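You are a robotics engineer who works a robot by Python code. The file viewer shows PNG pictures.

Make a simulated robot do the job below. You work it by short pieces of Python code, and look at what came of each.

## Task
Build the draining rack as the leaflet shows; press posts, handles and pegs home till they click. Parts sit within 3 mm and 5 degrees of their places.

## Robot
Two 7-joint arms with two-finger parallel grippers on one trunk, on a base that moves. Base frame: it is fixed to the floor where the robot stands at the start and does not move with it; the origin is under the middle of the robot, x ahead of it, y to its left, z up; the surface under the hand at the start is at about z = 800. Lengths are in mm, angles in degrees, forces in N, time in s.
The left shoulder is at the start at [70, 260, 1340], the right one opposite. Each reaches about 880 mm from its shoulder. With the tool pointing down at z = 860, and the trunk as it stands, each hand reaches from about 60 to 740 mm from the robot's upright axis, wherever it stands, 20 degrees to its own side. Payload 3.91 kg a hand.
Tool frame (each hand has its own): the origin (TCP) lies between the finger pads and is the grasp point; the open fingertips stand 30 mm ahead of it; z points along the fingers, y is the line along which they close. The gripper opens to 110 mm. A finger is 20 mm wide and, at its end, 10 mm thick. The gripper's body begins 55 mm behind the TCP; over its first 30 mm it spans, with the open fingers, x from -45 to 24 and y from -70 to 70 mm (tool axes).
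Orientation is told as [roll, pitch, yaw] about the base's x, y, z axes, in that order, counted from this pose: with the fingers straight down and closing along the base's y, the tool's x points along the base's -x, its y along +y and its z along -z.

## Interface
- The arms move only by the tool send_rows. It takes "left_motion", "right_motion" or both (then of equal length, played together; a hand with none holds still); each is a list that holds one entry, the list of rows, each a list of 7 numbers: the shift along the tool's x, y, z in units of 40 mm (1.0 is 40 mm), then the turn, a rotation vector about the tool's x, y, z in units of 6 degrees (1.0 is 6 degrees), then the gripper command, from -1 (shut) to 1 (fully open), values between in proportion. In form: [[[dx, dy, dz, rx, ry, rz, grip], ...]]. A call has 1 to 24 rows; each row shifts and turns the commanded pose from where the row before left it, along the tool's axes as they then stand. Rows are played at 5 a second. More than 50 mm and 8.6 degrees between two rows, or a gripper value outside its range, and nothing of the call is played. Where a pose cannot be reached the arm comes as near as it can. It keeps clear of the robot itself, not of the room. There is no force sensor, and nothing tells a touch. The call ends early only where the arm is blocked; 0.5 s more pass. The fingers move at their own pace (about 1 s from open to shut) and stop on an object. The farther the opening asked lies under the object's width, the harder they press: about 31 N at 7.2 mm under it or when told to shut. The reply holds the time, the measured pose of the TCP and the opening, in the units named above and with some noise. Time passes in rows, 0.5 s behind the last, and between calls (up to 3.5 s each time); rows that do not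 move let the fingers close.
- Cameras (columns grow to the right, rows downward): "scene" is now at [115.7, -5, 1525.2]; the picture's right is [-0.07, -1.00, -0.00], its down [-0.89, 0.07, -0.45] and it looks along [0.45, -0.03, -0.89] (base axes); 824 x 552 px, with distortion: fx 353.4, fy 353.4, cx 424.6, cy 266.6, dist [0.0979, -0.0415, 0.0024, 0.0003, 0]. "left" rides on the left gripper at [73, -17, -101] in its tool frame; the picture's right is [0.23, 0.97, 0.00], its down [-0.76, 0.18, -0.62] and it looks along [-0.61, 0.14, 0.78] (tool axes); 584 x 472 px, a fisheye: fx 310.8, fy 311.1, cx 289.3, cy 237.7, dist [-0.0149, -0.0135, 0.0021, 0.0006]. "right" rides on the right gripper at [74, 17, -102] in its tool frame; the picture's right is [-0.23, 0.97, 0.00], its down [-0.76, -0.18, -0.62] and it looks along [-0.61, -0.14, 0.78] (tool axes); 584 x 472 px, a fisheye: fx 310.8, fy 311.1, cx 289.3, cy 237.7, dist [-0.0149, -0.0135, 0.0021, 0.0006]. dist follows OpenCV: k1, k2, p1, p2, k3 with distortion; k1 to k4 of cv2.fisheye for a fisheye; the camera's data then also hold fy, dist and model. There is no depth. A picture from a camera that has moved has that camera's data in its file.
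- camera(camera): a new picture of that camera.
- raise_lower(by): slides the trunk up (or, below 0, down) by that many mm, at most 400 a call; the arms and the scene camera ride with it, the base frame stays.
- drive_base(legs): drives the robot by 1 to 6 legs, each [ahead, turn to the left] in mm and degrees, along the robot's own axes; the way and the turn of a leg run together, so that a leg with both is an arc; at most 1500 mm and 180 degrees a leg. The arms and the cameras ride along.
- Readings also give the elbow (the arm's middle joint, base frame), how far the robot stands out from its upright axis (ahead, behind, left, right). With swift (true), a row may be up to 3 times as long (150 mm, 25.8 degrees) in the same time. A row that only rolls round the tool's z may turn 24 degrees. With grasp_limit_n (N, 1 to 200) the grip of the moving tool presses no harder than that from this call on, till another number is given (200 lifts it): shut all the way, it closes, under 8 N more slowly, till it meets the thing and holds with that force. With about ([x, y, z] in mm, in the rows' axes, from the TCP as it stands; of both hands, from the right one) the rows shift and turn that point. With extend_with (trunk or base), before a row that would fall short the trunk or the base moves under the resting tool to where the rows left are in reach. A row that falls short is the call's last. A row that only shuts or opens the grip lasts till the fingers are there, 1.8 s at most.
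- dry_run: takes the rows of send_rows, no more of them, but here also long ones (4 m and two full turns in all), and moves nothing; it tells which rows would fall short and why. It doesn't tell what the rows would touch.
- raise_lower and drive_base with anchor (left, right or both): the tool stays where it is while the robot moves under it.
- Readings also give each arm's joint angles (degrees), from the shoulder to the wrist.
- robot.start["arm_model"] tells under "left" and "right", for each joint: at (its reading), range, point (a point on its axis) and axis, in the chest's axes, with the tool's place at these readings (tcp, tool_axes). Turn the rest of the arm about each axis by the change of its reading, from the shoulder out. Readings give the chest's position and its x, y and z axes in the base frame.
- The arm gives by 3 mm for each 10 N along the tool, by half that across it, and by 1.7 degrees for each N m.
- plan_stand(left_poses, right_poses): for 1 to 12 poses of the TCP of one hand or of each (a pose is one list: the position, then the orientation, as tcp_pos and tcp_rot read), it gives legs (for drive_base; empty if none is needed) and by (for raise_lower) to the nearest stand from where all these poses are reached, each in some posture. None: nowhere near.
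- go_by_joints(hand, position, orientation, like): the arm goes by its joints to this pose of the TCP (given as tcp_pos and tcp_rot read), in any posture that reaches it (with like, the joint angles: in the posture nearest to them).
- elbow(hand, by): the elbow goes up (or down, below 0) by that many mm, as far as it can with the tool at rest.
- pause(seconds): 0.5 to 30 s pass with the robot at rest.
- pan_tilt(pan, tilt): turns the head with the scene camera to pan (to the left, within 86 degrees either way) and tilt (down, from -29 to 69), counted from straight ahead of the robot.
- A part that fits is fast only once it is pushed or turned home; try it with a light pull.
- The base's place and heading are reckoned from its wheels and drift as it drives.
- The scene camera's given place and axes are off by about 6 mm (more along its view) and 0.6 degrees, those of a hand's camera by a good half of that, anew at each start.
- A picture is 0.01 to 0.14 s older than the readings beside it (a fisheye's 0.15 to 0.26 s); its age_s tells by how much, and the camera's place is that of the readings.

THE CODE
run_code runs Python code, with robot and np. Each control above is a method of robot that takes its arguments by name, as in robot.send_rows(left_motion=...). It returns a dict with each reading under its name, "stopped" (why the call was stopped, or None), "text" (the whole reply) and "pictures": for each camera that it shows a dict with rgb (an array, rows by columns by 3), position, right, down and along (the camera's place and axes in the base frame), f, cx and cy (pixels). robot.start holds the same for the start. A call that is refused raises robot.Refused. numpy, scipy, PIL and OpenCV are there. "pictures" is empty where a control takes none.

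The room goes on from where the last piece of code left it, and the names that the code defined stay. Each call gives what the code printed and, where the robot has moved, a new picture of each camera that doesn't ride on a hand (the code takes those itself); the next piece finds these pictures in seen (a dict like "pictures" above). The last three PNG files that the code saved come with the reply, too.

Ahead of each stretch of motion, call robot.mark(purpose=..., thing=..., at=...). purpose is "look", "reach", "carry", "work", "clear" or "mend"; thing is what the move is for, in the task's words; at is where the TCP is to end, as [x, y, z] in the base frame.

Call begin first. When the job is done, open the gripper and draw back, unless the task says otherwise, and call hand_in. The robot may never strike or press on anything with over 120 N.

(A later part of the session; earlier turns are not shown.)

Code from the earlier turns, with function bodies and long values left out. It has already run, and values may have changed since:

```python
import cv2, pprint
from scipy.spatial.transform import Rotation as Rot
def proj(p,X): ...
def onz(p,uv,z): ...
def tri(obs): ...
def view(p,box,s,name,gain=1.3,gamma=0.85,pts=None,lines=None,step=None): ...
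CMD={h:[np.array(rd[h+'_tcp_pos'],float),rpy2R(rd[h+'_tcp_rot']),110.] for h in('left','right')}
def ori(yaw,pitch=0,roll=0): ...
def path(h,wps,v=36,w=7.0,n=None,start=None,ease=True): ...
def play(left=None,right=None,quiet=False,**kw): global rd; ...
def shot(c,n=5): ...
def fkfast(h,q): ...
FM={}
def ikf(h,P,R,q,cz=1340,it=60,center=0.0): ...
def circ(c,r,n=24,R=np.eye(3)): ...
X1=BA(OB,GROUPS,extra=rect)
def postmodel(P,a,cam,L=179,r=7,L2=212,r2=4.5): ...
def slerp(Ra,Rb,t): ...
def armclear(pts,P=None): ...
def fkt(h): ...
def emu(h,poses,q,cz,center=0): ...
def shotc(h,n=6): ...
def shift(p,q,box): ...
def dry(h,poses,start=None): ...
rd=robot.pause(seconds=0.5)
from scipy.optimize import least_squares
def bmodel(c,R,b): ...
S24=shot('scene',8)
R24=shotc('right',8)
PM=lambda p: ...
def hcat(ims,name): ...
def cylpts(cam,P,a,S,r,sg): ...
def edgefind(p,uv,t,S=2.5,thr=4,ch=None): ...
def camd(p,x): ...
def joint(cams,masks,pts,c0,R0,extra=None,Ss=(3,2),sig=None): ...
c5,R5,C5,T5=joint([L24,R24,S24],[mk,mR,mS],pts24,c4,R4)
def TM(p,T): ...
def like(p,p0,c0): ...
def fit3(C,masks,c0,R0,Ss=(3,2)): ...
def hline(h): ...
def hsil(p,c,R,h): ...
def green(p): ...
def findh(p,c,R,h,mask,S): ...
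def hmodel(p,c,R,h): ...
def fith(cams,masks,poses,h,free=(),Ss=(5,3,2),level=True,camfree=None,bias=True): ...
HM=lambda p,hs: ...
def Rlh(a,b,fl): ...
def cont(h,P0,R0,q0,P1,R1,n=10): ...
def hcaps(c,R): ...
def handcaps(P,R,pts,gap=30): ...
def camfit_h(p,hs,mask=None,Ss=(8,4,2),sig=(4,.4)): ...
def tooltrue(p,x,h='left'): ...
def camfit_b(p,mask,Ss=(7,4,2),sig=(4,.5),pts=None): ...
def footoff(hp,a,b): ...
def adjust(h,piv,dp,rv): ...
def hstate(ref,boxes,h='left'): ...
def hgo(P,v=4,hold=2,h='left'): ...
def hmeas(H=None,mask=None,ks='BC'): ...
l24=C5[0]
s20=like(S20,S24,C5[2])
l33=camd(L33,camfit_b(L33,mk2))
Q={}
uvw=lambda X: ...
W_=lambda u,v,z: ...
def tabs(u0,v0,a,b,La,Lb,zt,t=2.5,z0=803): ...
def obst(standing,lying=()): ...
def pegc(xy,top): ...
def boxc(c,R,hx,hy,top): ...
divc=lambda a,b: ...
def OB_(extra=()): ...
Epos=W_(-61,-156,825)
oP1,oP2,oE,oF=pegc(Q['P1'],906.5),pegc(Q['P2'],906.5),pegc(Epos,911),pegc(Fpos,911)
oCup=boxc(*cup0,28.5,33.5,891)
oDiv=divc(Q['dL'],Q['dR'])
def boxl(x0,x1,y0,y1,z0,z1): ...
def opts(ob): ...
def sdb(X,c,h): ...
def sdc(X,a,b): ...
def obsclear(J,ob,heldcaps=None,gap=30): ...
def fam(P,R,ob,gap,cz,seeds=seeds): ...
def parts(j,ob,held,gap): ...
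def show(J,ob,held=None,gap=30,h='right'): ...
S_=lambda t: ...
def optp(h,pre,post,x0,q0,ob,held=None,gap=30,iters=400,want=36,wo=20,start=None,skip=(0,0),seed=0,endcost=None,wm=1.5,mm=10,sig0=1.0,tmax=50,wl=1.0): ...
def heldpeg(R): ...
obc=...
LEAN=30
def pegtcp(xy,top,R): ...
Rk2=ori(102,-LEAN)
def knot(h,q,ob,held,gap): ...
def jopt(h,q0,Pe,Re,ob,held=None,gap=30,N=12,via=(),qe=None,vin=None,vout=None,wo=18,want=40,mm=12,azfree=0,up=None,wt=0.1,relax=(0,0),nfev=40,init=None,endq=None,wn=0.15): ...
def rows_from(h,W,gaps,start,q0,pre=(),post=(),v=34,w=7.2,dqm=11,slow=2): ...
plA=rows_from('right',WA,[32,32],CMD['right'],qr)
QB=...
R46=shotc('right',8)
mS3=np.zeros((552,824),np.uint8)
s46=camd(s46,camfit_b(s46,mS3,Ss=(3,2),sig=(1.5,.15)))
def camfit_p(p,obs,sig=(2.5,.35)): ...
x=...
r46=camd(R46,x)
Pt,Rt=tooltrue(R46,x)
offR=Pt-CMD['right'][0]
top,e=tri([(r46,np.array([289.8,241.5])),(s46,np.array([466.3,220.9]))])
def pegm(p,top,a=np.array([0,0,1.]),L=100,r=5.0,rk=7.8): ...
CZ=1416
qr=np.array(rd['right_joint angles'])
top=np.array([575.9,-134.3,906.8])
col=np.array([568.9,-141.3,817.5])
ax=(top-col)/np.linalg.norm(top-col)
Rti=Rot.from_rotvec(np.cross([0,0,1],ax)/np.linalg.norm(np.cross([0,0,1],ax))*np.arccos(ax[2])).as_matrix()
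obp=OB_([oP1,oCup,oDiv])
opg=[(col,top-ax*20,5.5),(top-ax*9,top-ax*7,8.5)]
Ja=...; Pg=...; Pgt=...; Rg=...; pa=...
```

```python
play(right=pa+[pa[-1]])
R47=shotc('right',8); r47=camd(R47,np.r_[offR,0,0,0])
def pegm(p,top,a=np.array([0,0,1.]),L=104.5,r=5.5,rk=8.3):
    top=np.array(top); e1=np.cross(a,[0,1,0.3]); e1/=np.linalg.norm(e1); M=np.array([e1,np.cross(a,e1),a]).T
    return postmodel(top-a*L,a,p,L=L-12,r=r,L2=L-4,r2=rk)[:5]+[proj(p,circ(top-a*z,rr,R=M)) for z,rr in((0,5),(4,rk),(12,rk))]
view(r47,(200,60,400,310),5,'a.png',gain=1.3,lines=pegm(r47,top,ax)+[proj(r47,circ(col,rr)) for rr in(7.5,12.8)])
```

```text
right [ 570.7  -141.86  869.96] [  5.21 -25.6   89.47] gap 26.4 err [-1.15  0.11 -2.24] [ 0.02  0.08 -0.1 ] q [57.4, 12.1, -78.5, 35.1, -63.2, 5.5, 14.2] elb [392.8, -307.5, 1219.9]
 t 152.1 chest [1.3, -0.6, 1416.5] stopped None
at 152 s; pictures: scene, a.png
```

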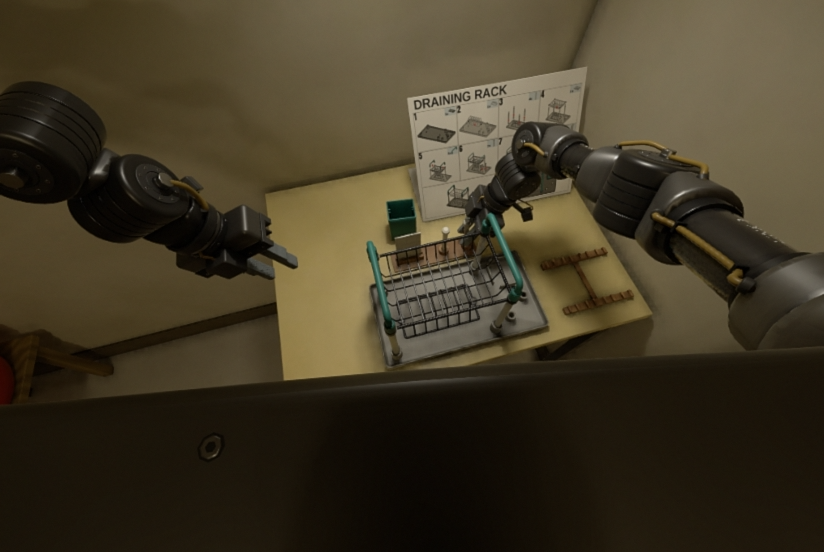

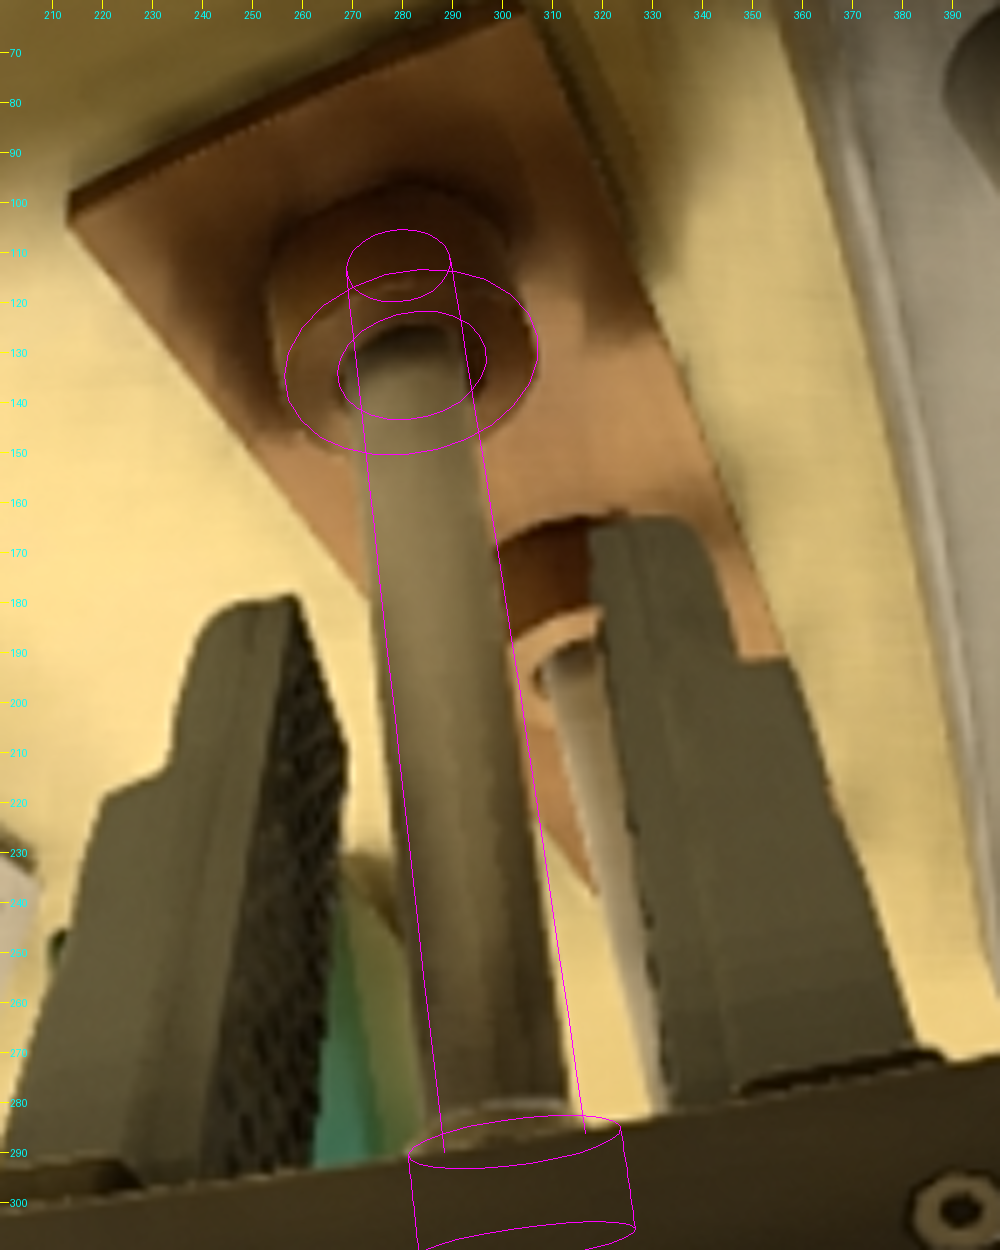

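```python
play(right=[[Pg,Rg,0]],grasp_limit_n=200)
R48=shotc('right',8); qr=np.array(rd['right_joint angles'])
upT=ori(0,-LEAN).T@[0,0,1.]; topT=np.array([0,0,10.])+upT*46.3
Pc,Rc=CMD['right'][:2]
view(R48,(230,90,370,310),5,'a.png',gain=1.6,lines=pegm(R48,Pc+Rc@topT,Rc@upT))
heldP=[(topT-upT*99,topT-upT*15,5.5),(topT-upT*9,topT-upT*7,8.5)]
RE=ori(48,-LEAN); hE=np.r_[Epos[:2],823+11+104.5]-RE@topT; print(hE,Epos)
lift=Pc+ax*26; ql_=ikf('right',lift,Rc,qr,CZ)[0]
QB,WB,az=jopt('right',ql_,hE,RE,obc,heldP,12,init=QB,vin=np.array([0,-.4,.9]),up=upT,wo=18,mm=11,relax=(0,13),azfree=1.5,nfev=80,wt=0.14,q4m=33)
plB=rows_from('right',WB,[0,0],[Pc,Rc,0],qr,pre=[(lift,Rc)]); JB=emu('right',plB,qr,CZ); show(JB,obc,heldP,12)
print([round(np.degrees(np.arccos(min(1,(p[1]@upT)[2])))) for p in plB],'foot z',[round((p[0]+p[1]@(topT-104.5*upT))[2]) for p in plB])
dry('right',plB)
```

```text
right [ 570.91 -141.68  869.82] [  5.22 -25.58  89.46] gap 11.0 err [-0.94  0.29 -2.38] [-0.    0.08 -0.11] q [57.5, 12.0, -78.6, 34.9, -63.2, 5.6, 14.2] elb [390.5, -312.0, 1219.7]
 t 152.9 chest [1.3, -0.6, 1416.5] stopped None
[ 365.76 -223.12  900.86] [ 369.11 -219.4   825.  ]
cost 104.2 daz -2.0 L 294.0 wall 38 obs 15 marg 11 qend [ -3.  36. -23. 114. -54. -45.  48.]
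[ 573. -140.  885.] [ 58.  13. -77.  38. -65.   4.  16.] 0.0 m 19 [ 392. -318. 1224.] w 165 body 18 179
[ 573. -142.  903.] [ 59.  15. -77.  41. -67.   5.  15.] 0.0 m 17 [ 395. -326. 1232.] w 156 body 18 179
[ 568. -159.  912.] [ 61.  15. -80.  37. -70.  11.   7.] 0.0 m 14 [ 401. -327. 1242.] w 154 body 23 182
[ 560. -178.  918.] [ 63.  16. -83.  34. -72.  19.  -2.] 0.0 m 12 [ 402. -333. 1248.] w 148 fing 35 186
[ 547. -202.  919.] [ 62.  19. -84.  33. -73.  27.  -9.] 0.0 m 11 [ 395. -353. 1244.] w 130 fing 34 188
[ 540. -215.  917.] [ 59.  22. -82.  33. -72.  32. -11.] 0.0 m 12 [ 384. -371. 1234.] w 106 held 34 190
[ 535. -222.  913.] [ 56.  24. -78.  33. -71.  35. -10.] 0.0 m 13 [ 371. -386. 1222.] w 84 held 31 190
[ 533. -227.  908.] [ 53.  25. -73.  33. -70.  37.  -9.] 0.0 m 14 [ 359. -396. 1210.] w 69 held 28 190
[ 532. -230.  903.] [ 50.  27. -67.  33. -68.  37.  -7.] 0.0 m 16 [ 345. -404. 1198.] w 56 held 25 190
[ 531. -232.  898.] [ 45.  28. -59.  34. -67.  36.  -4.] 0.0 m 17 [ 327. -413. 1182.] w 47 held 23 190
[ 529. -233.  893.] [ 39.  29. -49.  38. -66.  32.  -1.] 0.0 m 18 [ 303. -423. 1165.] w 41 held 21 189
[ 526. -233.  891.] [ 32.  30. -38.  46. -64.  25.   4.] 0.0 m 20 [ 270. -434. 1144.] w 40 held 20 187
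[ 518. -232.  891.] [ 24.  31. -28.  57. -60.  18.  11.] 0.0 m 24 [ 229. -441. 1123.] w 42 held 18 185
[ 507. -232.  893.] [ 17.  31. -23.  68. -57.  10.  17.] 0.0 m 27 [ 193. -447. 1109.] w 41 held 16 181
[ 492. -233.  897.] [ 10.  32. -18.  78. -53.   1.  23.] 0.0 m 31 [ 157. -451. 1100.] w 44 held 19 177
[ 472. -236.  899.] [  4.  33. -16.  89. -49.  -9.  29.] 0.0 m 35 [ 125. -457. 1096.] w 46 held 24 172
[ 449. -239.  901.] [ -0.  33. -15.  97. -47. -19.  33.] 0.0 m 37 [  99. -461. 1096.] w 46 held 19 167
[ 420. -242.  900.] [ -4.  34. -16. 105. -46. -29.  37.] 0.0 m 38 [  77. -466. 1097.] w 47 held 18 160
[ 388. -241.  896.] [ -7.  35. -17. 110. -47. -39.  40.] 0.0 m 34 [  63. -469. 1099.] w 46 body 18 154
[ 371. -229.  898.] [ -5.  35. -20. 113. -52. -44.  44.] 0.0 m 31 [  71. -468. 1098.] w 46 body 17 152
[ 366. -223.  901.] [ -4.  35. -21. 114. -55. -45.  47.] 0.0 m 29 [  78. -468. 1098.] w 44 servo 15 152
[6, 6, 5, 4, 9, 15, 19, 24, 28, 31, 34, 35, 35, 33, 30, 24, 18, 12, 5, 1, 0] foot z [819, 837, 845, 851, 854, 853, 851, 849, 846, 843, 840, 839, 839, 840, 841, 840, 839, 835, 830, 831, 834]
every row is in reach
at 153 s; pictures: scene, a.png
```

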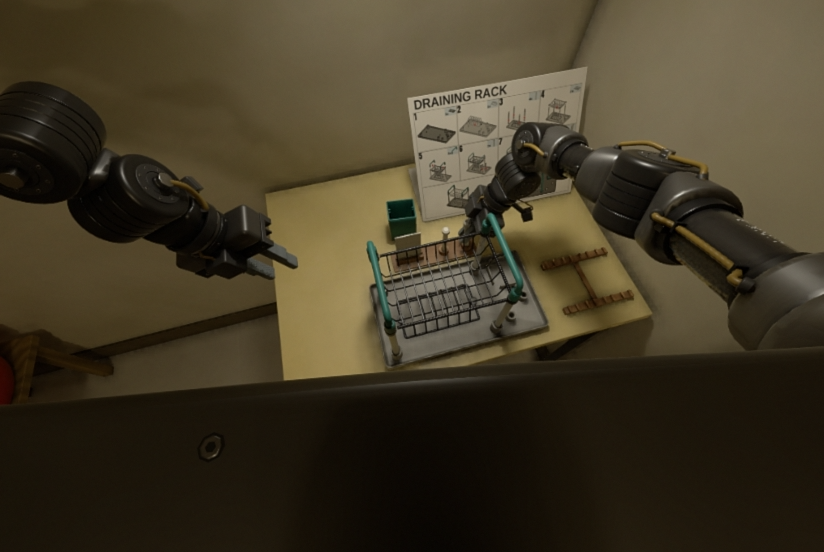

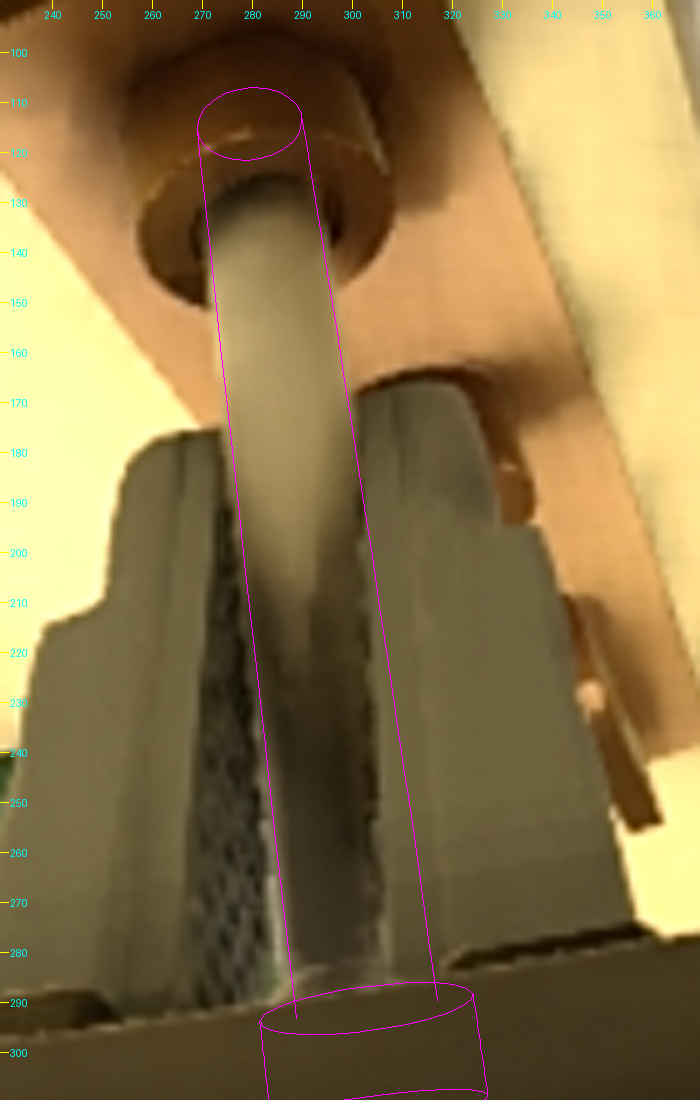

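```python
WB2=[(np.r_[P[:2],max(P[2],904.5 if i<len(WB)-1 else 903.5)] if i>=len(WB)-4 else P,R) for i,(P,R) in enumerate(WB)]
plB=rows_from('right',WB2,[0,0],[Pc,Rc,0],qr,pre=[(lift,Rc)]); JB=emu('right',plB,qr,CZ)
oc=obsclear(JB,obc,heldP,12); print(oc.round(0),min(armclear(j[2]) for j in JB),[round((p[0]+p[1]@(topT-104.5*upT))[2]) for p in plB])
assert oc.min()>12
robot.mark(purpose='carry',thing='peg',at=(hE-[0,0,31]).round(1).tolist())
play(right=plB+[plB[-1]]*2)
print('pred',JB[-1][3].round(0),'fk-cmd',fkt('right')-CMD['right'][0])
R49=shotc('right',8); S49=shot('scene',8); Pc,Rc=CMD['right'][:2]
s49=like(S49,S24,C5[2])
def sockm(p,c,ro=9.5,ri=6.5,zb=803): return [proj(p,circ(c,ro)),proj(p,circ(c,ri)),proj(p,circ(np.r_[c[:2],zb],ro))]
Epos=np.array([369.3,-219.6,823.]); Fpos=np.array([417.8,-256.7,823.])
view(R49,(0,0,584,330),2.5,'a.png',lines=pegm(R49,Pc+Rc@topT,Rc@upT)+sockm(R49,Epos)+sockm(R49,Fpos)+PM(R49)+[proj(R49,l) for l in tabs(51.5,-179,35,30,38,46,822)])
view(s49,(485,265,560,340),12,'b.png',gain=1.8,lines=pegm(s49,Pc+Rc@topT,Rc@upT)+sockm(s49,Epos))
```

```text
[18. 18. 23. 35. 34. 34. 31. 28. 25. 23. 21. 20. 18. 16. 19. 24. 20. 17. 18. 17. 14.] 40.34595371048863 [819, 837, 845, 851, 854, 853, 851, 849, 846, 843, 840, 839, 839, 840, 841, 840, 839, 835, 838, 838, 837]
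right [ 363.71 -222.3   902.54] [  0.17 -30.25  45.93] gap 10.9 err [-2.06  0.8  -0.96] [ 0.28 -0.06 -0.02] q [1.0, 41.6, -32.4, 115.8, -48.1, -43.7, 52.1] elb [98.6, -501.4, 1118.8]
 t 157.8 chest [-0.9, -0.4, 1414.7] stopped None
pred [ -3.  35. -21. 115. -56. -45.  48.] fk-cmd [-1.34  0.64  0.29]
at 158 s; pictures: scene, a.png, b.png
```

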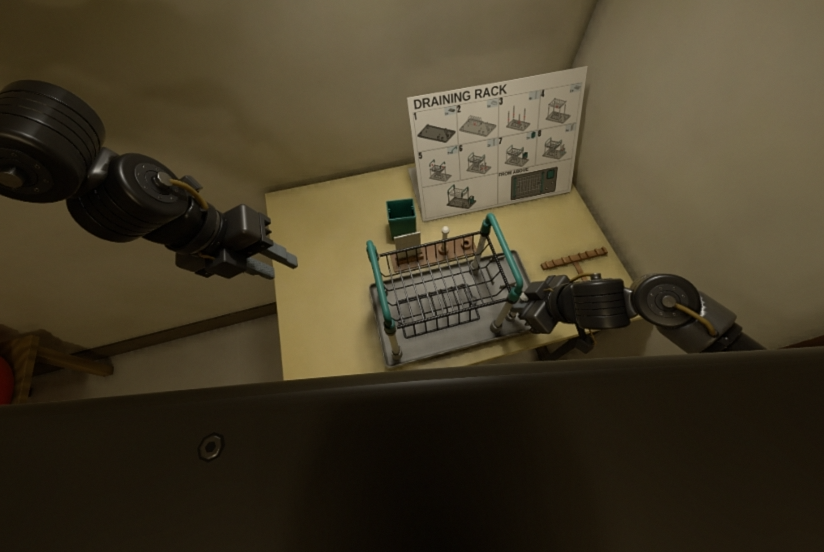

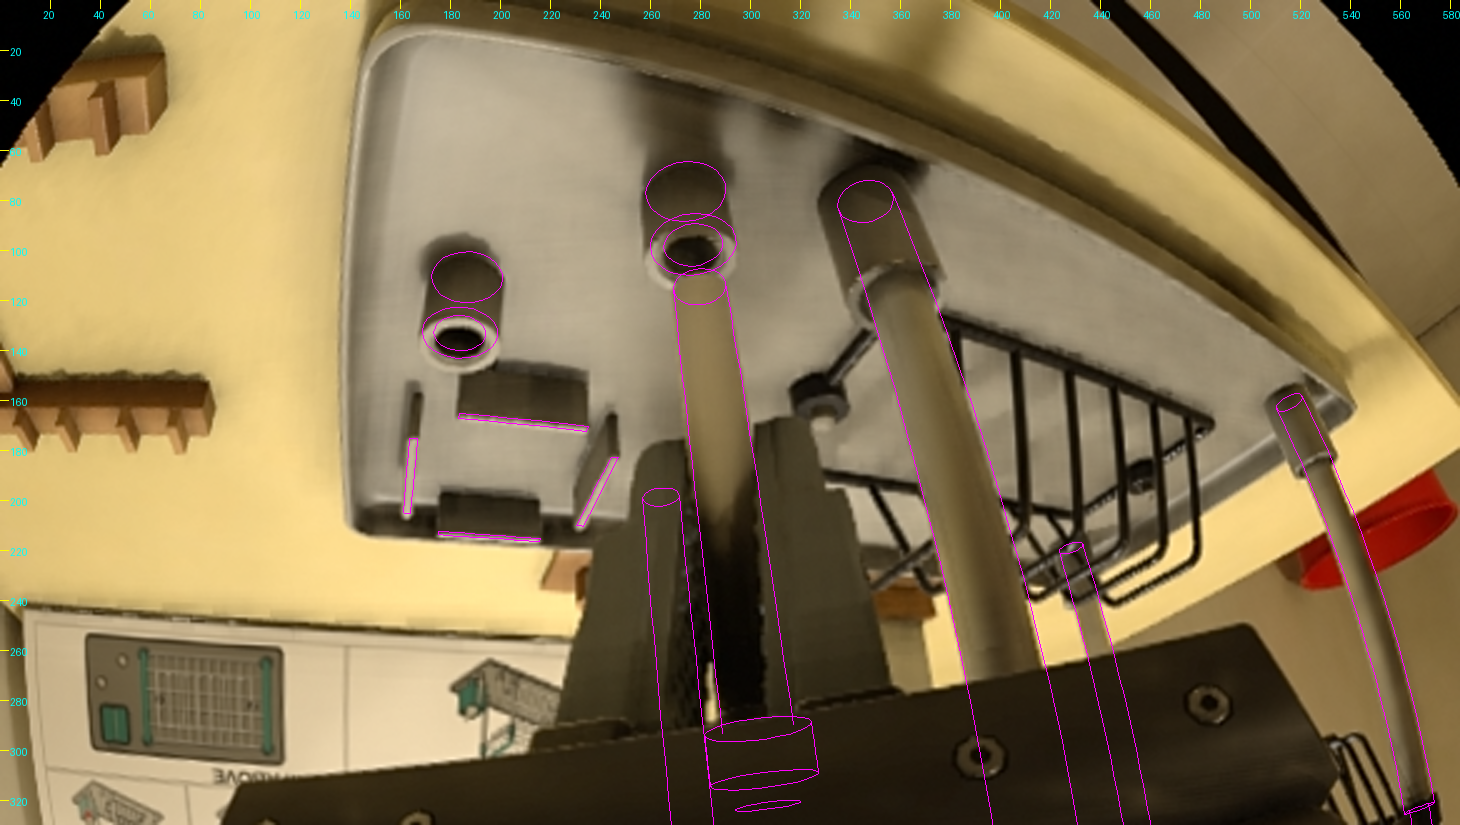

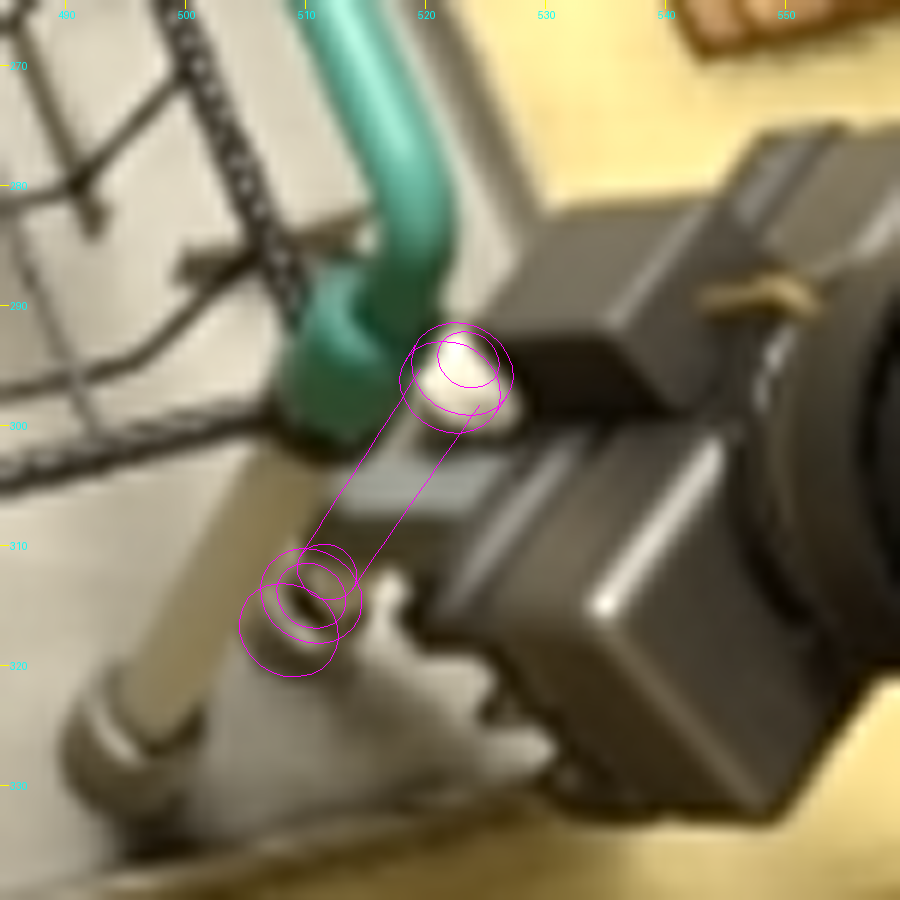

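```python
qa=np.array(rd['right_joint angles']); print('now',qa,armclear(fkfast('right',qa)[2]+[0,0,1415]))
q0=np.array([57.5,12.0,-78.6,34.9,-63.2,5.6,14.2]); rgR=FM['right']['rg']
def emu2(h,poses,q,cz,sub=2,W=np.ones(7),k=0.0,pw=1,ws=200,lam=5,zone=None,start=None):
    rg=FM[h]['rg']; mid=rg.mean(1); half=(rg[:,1]-rg[:,0])/2; out=[]; q=np.array(q,float); p,r,_,_=fkfast(h,q); prev=start or [p+[0,0,cz],r]
    for P,R,g in poses:
        for t in np.arange(1,sub+1)/sub:
            Pt=prev[0]+(P-prev[0])*t-[0,0,cz]; Rt=slerp(prev[1],R,t)
            for it in range(12):
                p,r,pts,ax=fkfast(h,q); e=np.r_[Pt-p,ws*cv2.Rodrigues(Rt@r.T)[0].ravel()]; Jm=np.r_[np.cross(ax,p-pts).T,ws*ax.T]
                if it and np.linalg.norm(e)<.05: break
                Ji=(Jm/W).T@np.linalg.inv((Jm/W)@Jm.T+lam**2*np.eye(6)); dq=np.degrees(Ji@e)
                if it==0 and k:
                    u=(q-mid)/half; gvec=-np.sign(u)*np.abs(u)**pw if zone is None else -np.sign(u)*np.maximum(0,zone-(half-np.abs(q-mid)))/zone
                    dq+=(np.eye(7)-Ji@Jm)@gvec*k
                q=np.clip(q+dq,rg[:,0],rg[:,1])
        p,r,pts,ax=fkfast(h,q); out.append((P,R,pts+[0,0,cz],q.copy(),np.linalg.norm(e))); prev=[P,R]
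    return out
qA0=np.array([-38.3,29.5,-29.8,113.1,17.9,7.9,8.7]); tA=np.array([60.3,19.9,-77.8,44.8,-67.2,9.8,6.4])
for kw in(dict(),dict(k=.5,pw=1),dict(k=1,pw=3),dict(k=2,pw=7),dict(k=1,zone=20),dict(k=2,zone=20),dict(k=1,zone=30),dict(k=4,zone=15),dict(W=np.array([2,2,2,2,1,1,1.])),dict(W=np.array([1,1,1,1,2,2,2.])),dict(W=np.array([1,1,1,1,4,1,1.]))):
    Jb=emu2('right',plB+[plB[-1]]*2,q0,1416,**kw); Ja_=emu2('right',plA+[plA[-1]]*2,qA0,1415,**kw)
    print(kw,(Jb[-1][3]-qa).round(0),round(min(armclear(j[2]) for j in Jb)),(Ja_[-1][3]-tA).round(0))
```

```text
now [  1.   41.6 -32.4 115.8 -48.1 -43.7  52.1] 8.951067661783952
{} [-4. -5.  9. -1. -6. -1. -3.] 35 [ 0.  0. -1.  0.  1.  1.  0.]
{'k': 0.5, 'pw': 1} [-2. -2.  4. -1. -3. -0. -2.] 21 [ 0.  0. -2.  1.  1.  1.  1.]
{'k': 1, 'pw': 3} [-1. -2.  3. -1. -2. -0. -1.] 18 [ 1.  0. -3.  1.  2.  2.  2.]
{'k': 2, 'pw': 7} [-2. -3.  5. -1. -3. -1. -2.] 21 [ 1.  0. -3.  1.  2.  2.  1.]
{'k': 1, 'zone': 20} [-3. -4.  7. -1. -5. -1. -3.] 29 [ 0.  0. -2.  1.  1.  1.  1.]
{'k': 2, 'zone': 20} [-2. -3.  6. -1. -4. -1. -2.] 24 [ 0.  0. -2.  1.  1.  1.  1.]
{'k': 1, 'zone': 30} [-2. -3.  5. -1. -3. -1. -2.] 22 [ 1.  0. -2.  1.  1.  2.  1.]
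{'k': 4, 'zone': 15} [-3. -4.  7. -1. -5. -1. -3.] 28 [ 0.  0. -1.  0.  1.  1.  0.]
{'W': array([2., 2., 2., 2., 1., 1., 1.])} [-2. -2.  4. -1. -2. -0. -2.] 13 [ -4.  -2.  17.  -6.  -8. -12. -10.]
{'W': array([1., 1., 1., 1., 2., 2., 2.])} [-5. -7. 12. -1. -9. -2. -4.] 39 [  7.   2. -22.   8.  15.  12.  15.]
{'W': array([1., 1., 1., 1., 4., 1., 1.])} [ -5.  -8.  14.  -1. -10.  -2.  -5.] 41 [ 15.   1. -46.  15.  37.  21.  33.]
at 158 s; pictures: none, as the robot has not moved
```

```python
hcat([view(R49,(250,55,305,140),12,None,gain=1.6),view(R49,(320,60,385,145),12,None,gain=1.6)],'a.png')
view(R49,(150,85,260,225),8,'b.png',gain=1.5)
```

```text
at 158 s; pictures: a.png, b.png
```

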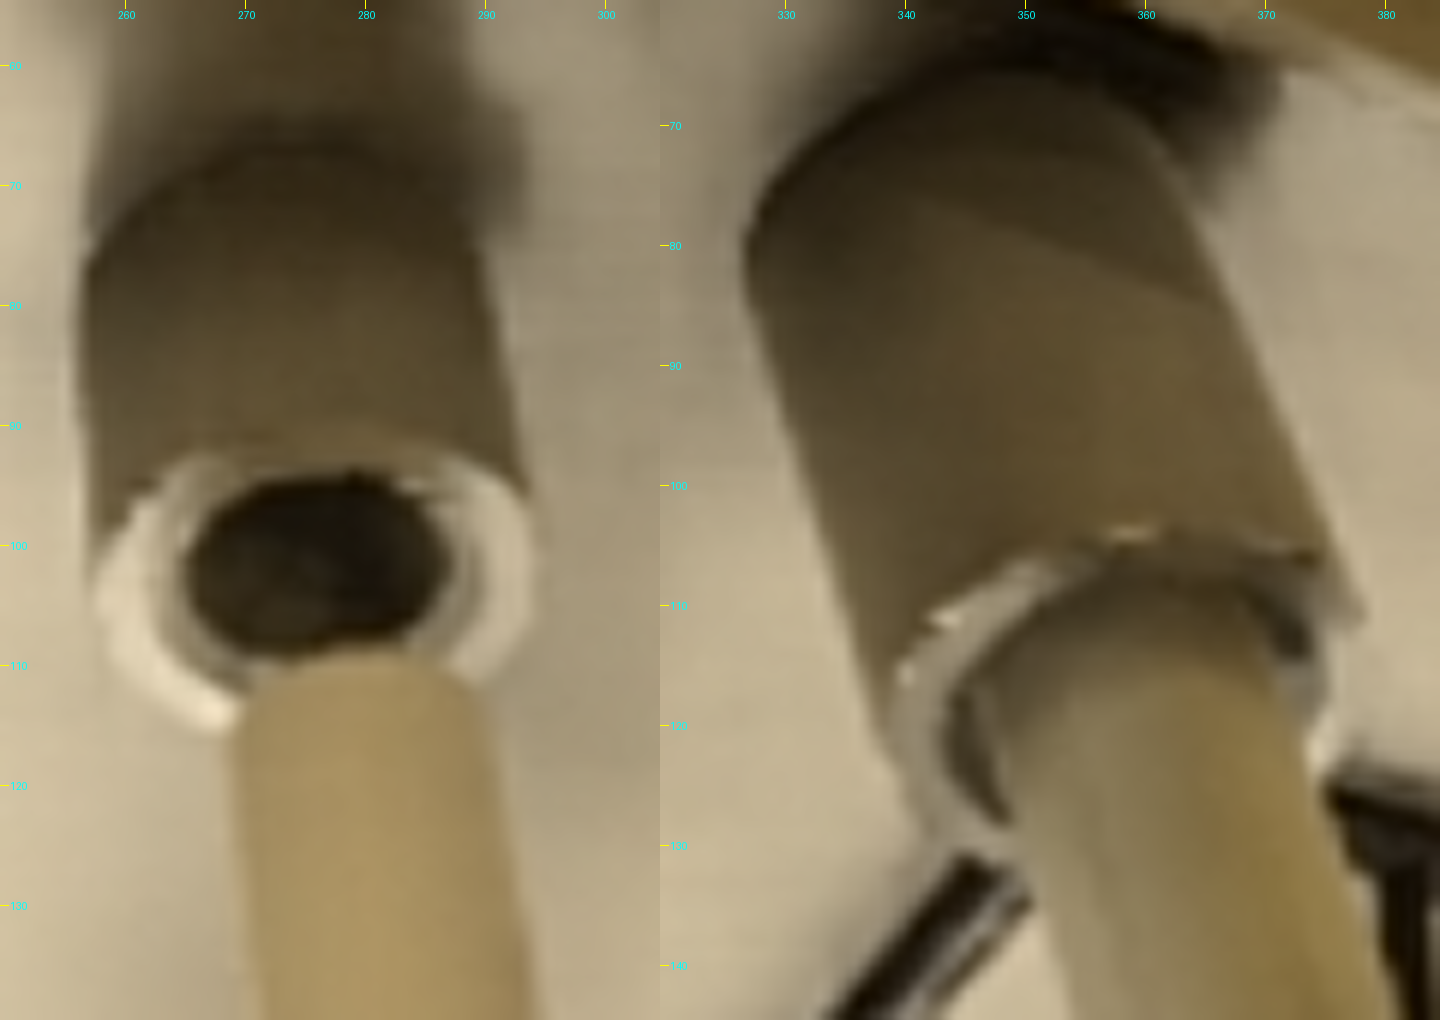

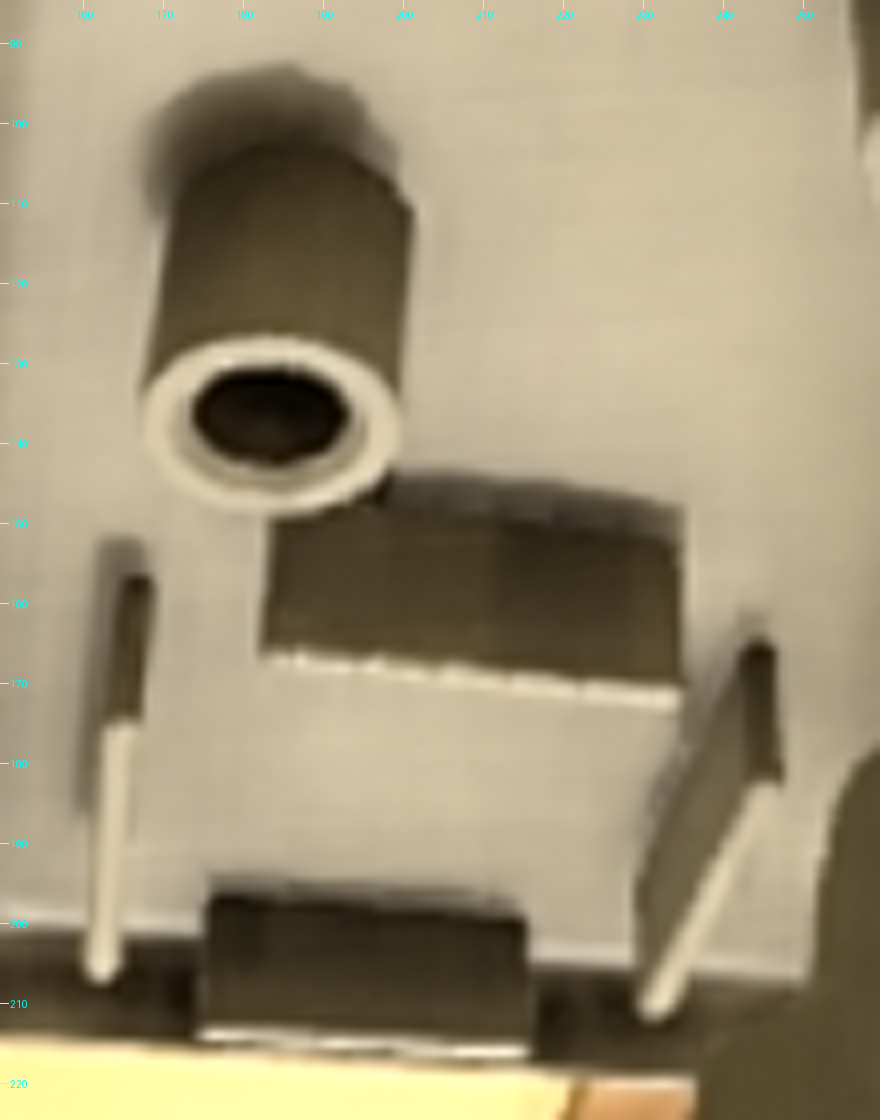

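```python
def tpts(y):
    u0,v0,a,b,La,Lb,zt,zs=y[:8]; T=dict(E=np.r_[y[8:10],zs],F=np.r_[y[10:12],zs],kB=np.r_[X1['B'][:2],y[12]],kC=np.r_[X1['C'][:2],y[12]])
    for n,s in(('n',-1),('f',1)):
        for m,t in(('r',-1),('l',1)): T[n+m]=W_(u0+s*a,v0+t*La/2,zt); T[m+n]=W_(u0+s*Lb/2,v0+t*b,zt)
    return T
OBS=[(R49,(2,.3),dict(E=(276.1,103.3),F=(183.5,137.9),kB=(358.2,117.8),nr=(182.5,166.6),nl=(234.8,172.2),fr=(174.8,213.8),fl=(215.5,216.4),rn=(164.9,175.0),rf=(162.2,207.3),ln=(245.6,182.7),lf=(231.2,212.0))),
 (R46,(2,.3),dict(E=(558.5,59.8),lf=(396.3,60.8),ln=(465.5,58.0),fl=(379.0,47.3),nl=(485.0,45.0),kC=(404.0,114.3),kB=(560.4,108.0))),
 (R24,(2,.3),dict(E=(196.3,45.0),F=(150.3,74.2),nr=(164.8,74.2),nl=(205.5,60.8),ln=(219.3,59.7),lf=(223.3,67),rn=(155.7,80),rf=(168.5,84.5))),
 (s20,(.7,.08),dict(E=(511.3,314.7),F=(523.3,294.2))),(l33,(1,.2),dict(F=(273.0,108.3),nr=(275.8,80.6),rn=(287.6,72.5),fl=(258.5,18.3))),
 (l24,(1,.2),dict(F=(312.0,62.2),ln=(269,96.0),rn=(278.6,54.0),fr=(233,60.3),kB=(345.2,128.6),kC=(222.8,113.5)))]
def res(z):
    T=tpts(z); r=[[(z[12]-836)/.7]]
    for i,(p,(sp,sr),o) in enumerate(OBS):
        x=z[13+6*i:19+6*i]; q=camd(p,x); r+=[(proj(q,T[k])[0]-uv)/.5 for k,uv in o.items()]+[x[:3]/sp,x[3:]/sr]
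    return np.concatenate(r)
s=least_squares(res,np.r_[51.5,-179,36,31,38,46,822,825,369,-219.5,417.8,-256.7,836,np.zeros(6*len(OBS))],loss='soft_l1'); z=s.x; TP=tpts(z); TB=z[:7]
print(z[:13].round(2),'med',np.median(np.abs(s.fun)).round(2),'max',np.abs(s.fun).max().round(1)); print(z[13:].reshape(-1,6).round(2)); Epos,Fpos=TP['E'],TP['F']; print(uvw(Epos),uvw(Fpos))
r49=camd(R49,z[13:19]); Pt,Rt=tooltrue(R49,z[13:19]); print('true-cmd',Pt-Pc)
tp_,ax_=Pt+Rt@topT,Rt@upT; print('foot-E',tp_-104.5*ax_-Epos,'axis',ax_,'top',tp_)
s49=like(S49,S24,C5[2]); s49=camd(s49,camfit_b(s49,mS3,Ss=(3,2),sig=(1.,.1)))
hcat([view(r49,(250,55,305,140),10,None,gain=1.6,lines=pegm(r49,tp_,ax_)+sockm(r49,Epos,10,7.3,806)),view(s49,(498,283,538,325),20,None,gain=1.8,lines=pegm(s49,tp_,ax_)+sockm(s49,Epos,10,7.3,806)[:2])],'a.png')
```

```text
[  52.08 -180.21   36.75   31.55   38.97   49.72  820.51  823.62  370.46 -220.07  418.6  -257.3   836.32] med 0.36 max 1.6
[[-1.72 -1.28 -0.53 -0.05  0.07 -0.08]
 [ 2.02 -1.49  0.74 -0.04 -0.02 -0.01]
 [-1.11 -0.97 -3.12 -0.05 -0.07  0.05]
 [ 0.41  0.18  0.07  0.03 -0.12  0.03]
 [-0.44 -0.04  0.07 -0.02  0.12 -0.04]
 [ 0.3  -0.21 -0.5   0.03  0.06  0.07]]
[ -59.8 -156.9  823.6] [ -19.8 -202.8  823.6]
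true-cmd [-1.69 -1.45 -0.71]
foot-E [-2.99 -0.94 12.3 ] axis [0. 0. 1.] top [ 367.6  -220.92  940.42]
290 med 0.19 [ 4.27 -0.21 -0.11 -0.13  0.36  0.15]
at 158 s; pictures: a.png
```

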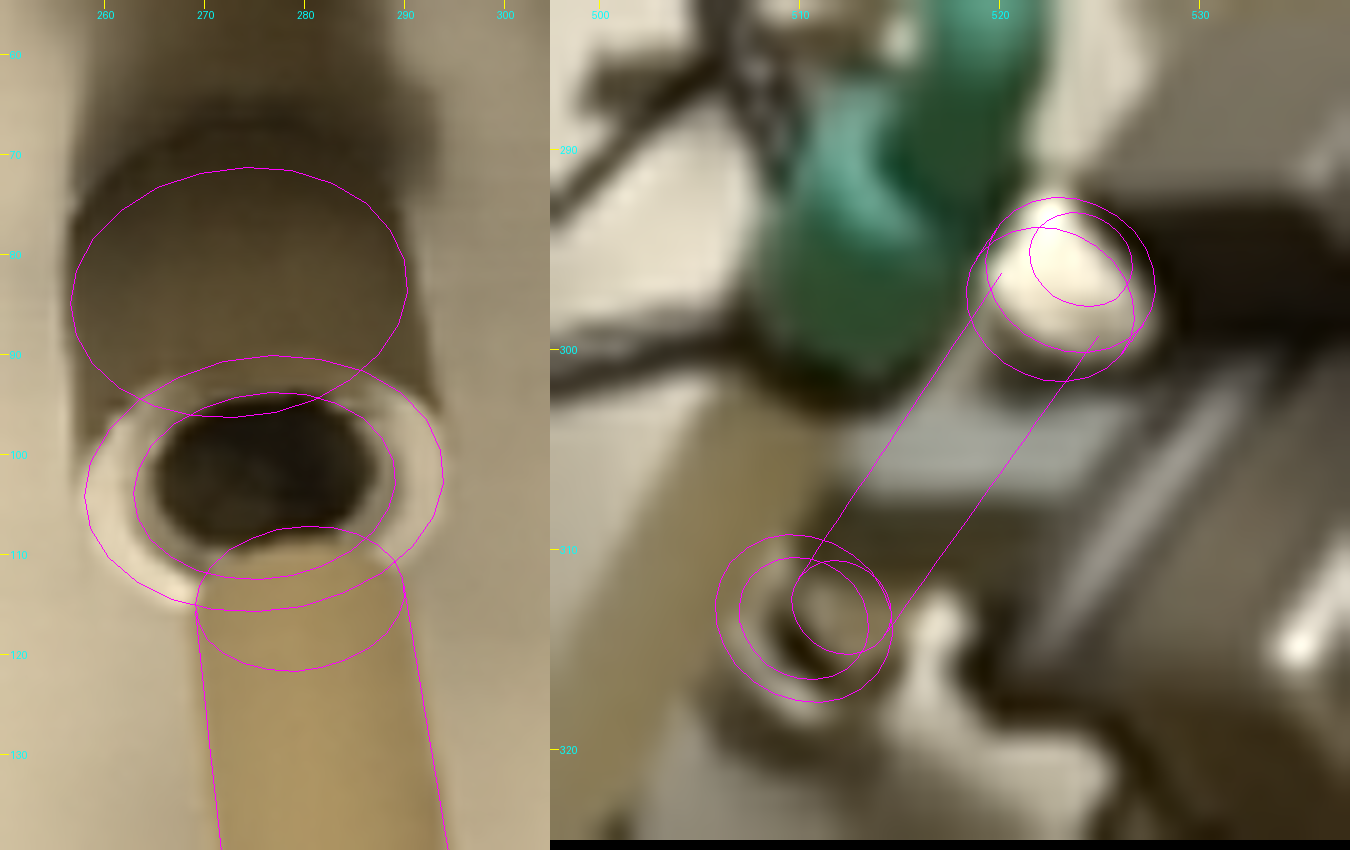

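```python
f49=fkt('right')-CMD['right'][0]
a=Pc+[2.7,0.8,0]; pl=path('right',[(a-[0,0,7],Rc,0),(a-[0,0,12],Rc,0)],v=5)
play(right=pl+[pl[-1]]*2); print('fk change',fkt('right')-CMD['right'][0]-f49)
R50=shotc('right',8); r50=camd(R50,z[13:19]); Pt,Rt=tooltrue(R50,z[13:19]); tp_,ax_=Pt+Rt@topT,Rt@upT
hcat([view(r50,(250,65,305,140),11,None,gain=1.6,lines=pegm(r50,tp_,ax_)+sockm(r50,Epos,10,7.3,802)),view(r50,(250,65,305,140),11,None,gain=1.6)],'a.png')
```

```text
right [ 367.16 -221.18  890.35] [  0.12 -30.3   45.96] gap 10.9 err [-1.31  1.11 -1.15] [ 0.29 -0.12 -0.01] q [0.6, 40.6, -32.6, 113.4, -45.8, -43.0, 48.9] elb [98.3, -494.1, 1117.4]
 t 159.3 chest [-0.7, -0.3, 1414.7] stopped None
fk change [0.57 0.36 0.84]
at 159 s; pictures: scene, a.png
```

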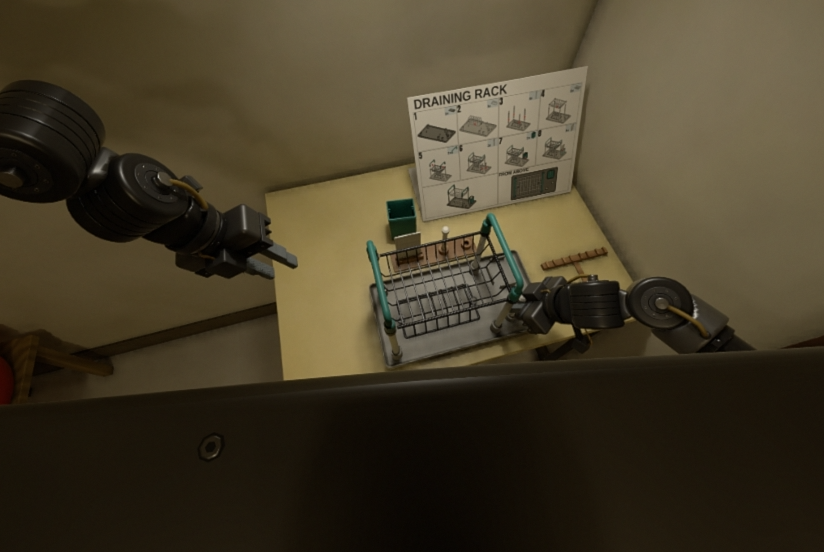

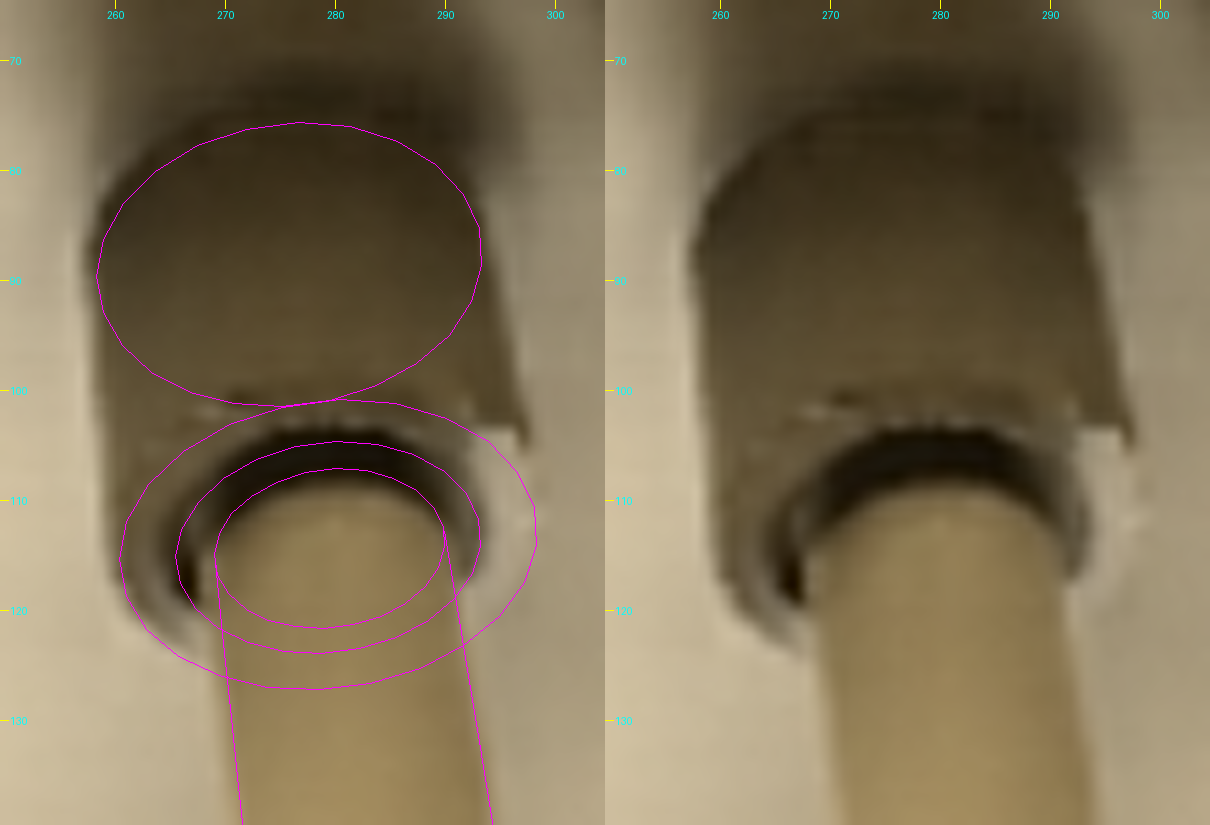

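```python
f50=fkt('right')-CMD['right'][0]; P50=CMD['right'][0].copy()
robot.mark(purpose='work',thing='peg',at=(P50-[0,0,21]).round(1).tolist())
def pstate(f0,box=(262,150,305,200),ref=None):
    p=shotc('right',6); print('cmd z',CMD['right'][0][2].round(1),'give',(fkt('right')-CMD['right'][0]-f0).round(2),'gap',rd['right_finger_gap']); return p
hgo(P50-[0,0,22],v=4,hold=2,h='right'); R51=pstate(f50)
r=camd(R51,z[13:19]); view(r,(240,80,320,190),8,'a.png',gain=1.6,lines=sockm(r,Epos,10,7.3,802))
```

```text
cmd z 869.5 give [-0.36 -0.33  2.38] gap 10.9
at 161 s; pictures: scene, a.png
```

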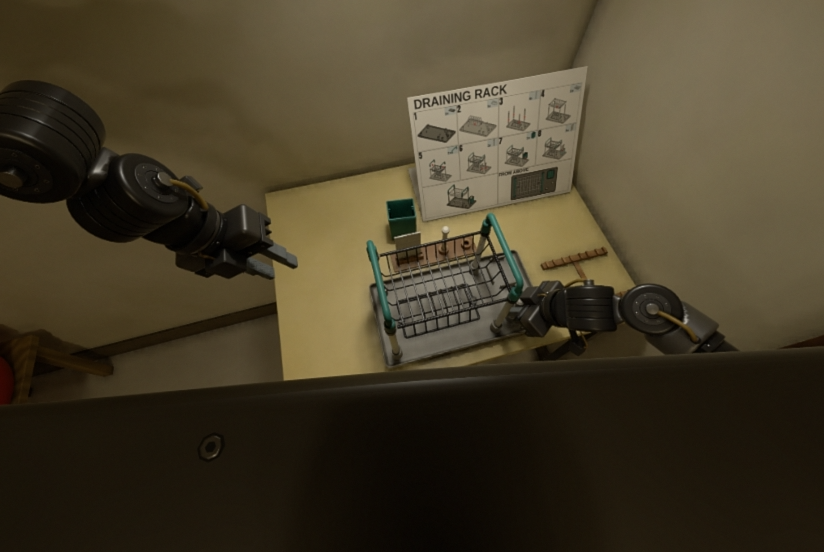

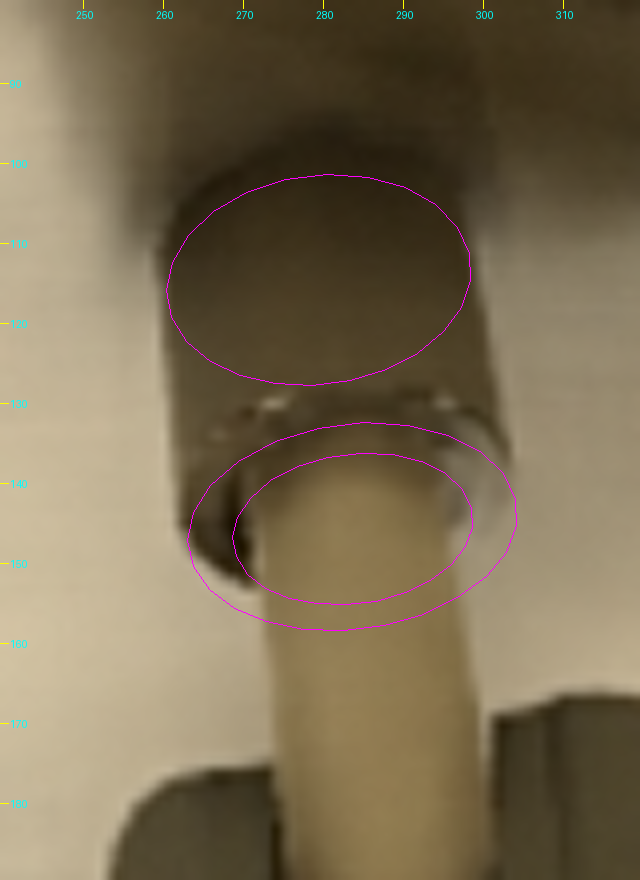

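```python
latR=np.r_[Rc[:2,2]/np.linalg.norm(Rc[:2,2]),0]*0.16
hgo(P50-[0,0,28.5]+latR*8,v=3,hold=2,h='right'); R52=pstate(f50); print('socket shift',shift(R51,R52,(255,95,310,160)),'scene shift',shift(R51,R52,(160,110,245,230)))
view(R52,(240,80,320,190),8,'a.png',gain=1.6)
```

```text
cmd z 863.0 give [-0.7  -1.03  5.78] gap 10.9
socket shift [0.47 4.05] scene shift [-0.2   3.53]
at 162 s; pictures: scene, a.png
```

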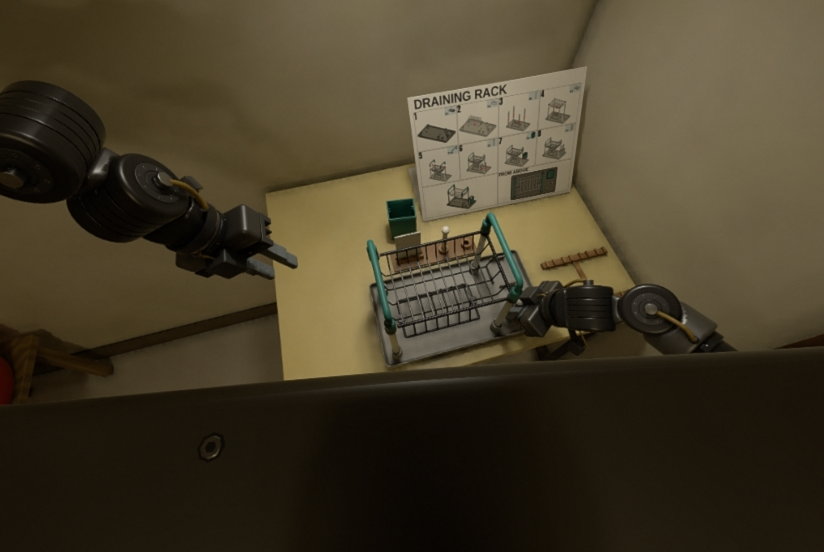

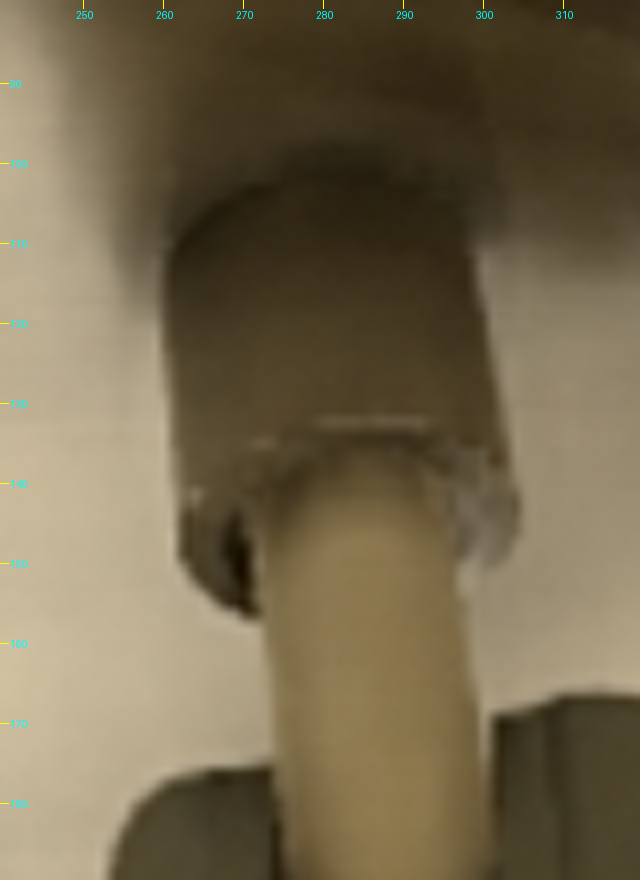

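```python
hgo(P50-[0,0,31]+latR*8,v=3,hold=1,h='right'); R53=pstate(f50); print('socket shift',shift(R52,R53,(255,95,310,160)))
g=(fkt('right')-CMD['right'][0]-f50)[2]; zc=CMD['right'][0][2]+g; print('contact z',zc)
assert g>7
hgo(np.r_[P50[:2],zc+3.3],v=4,hold=2,h='right'); R54=pstate(f50); print('socket shift',shift(R52,R54,(255,95,310,160)),'far tray',shift(R52,R54,(420,150,560,260)))
hcat([view(p,(240,80,320,190),7,None,gain=1.6) for p in(R52,R54)],'a.png')
```

```text
cmd z 860.5 give [ 0.62 -1.67  7.82] gap 10.9
socket shift [0.01 0.03]
contact z 868.3245210206685
cmd z 871.6 give [ 0.8   0.53 -0.69] gap 10.9
socket shift [-0.09 -0.33] far tray [ 0.25 -0.53]
at 164 s; pictures: scene, a.png
```

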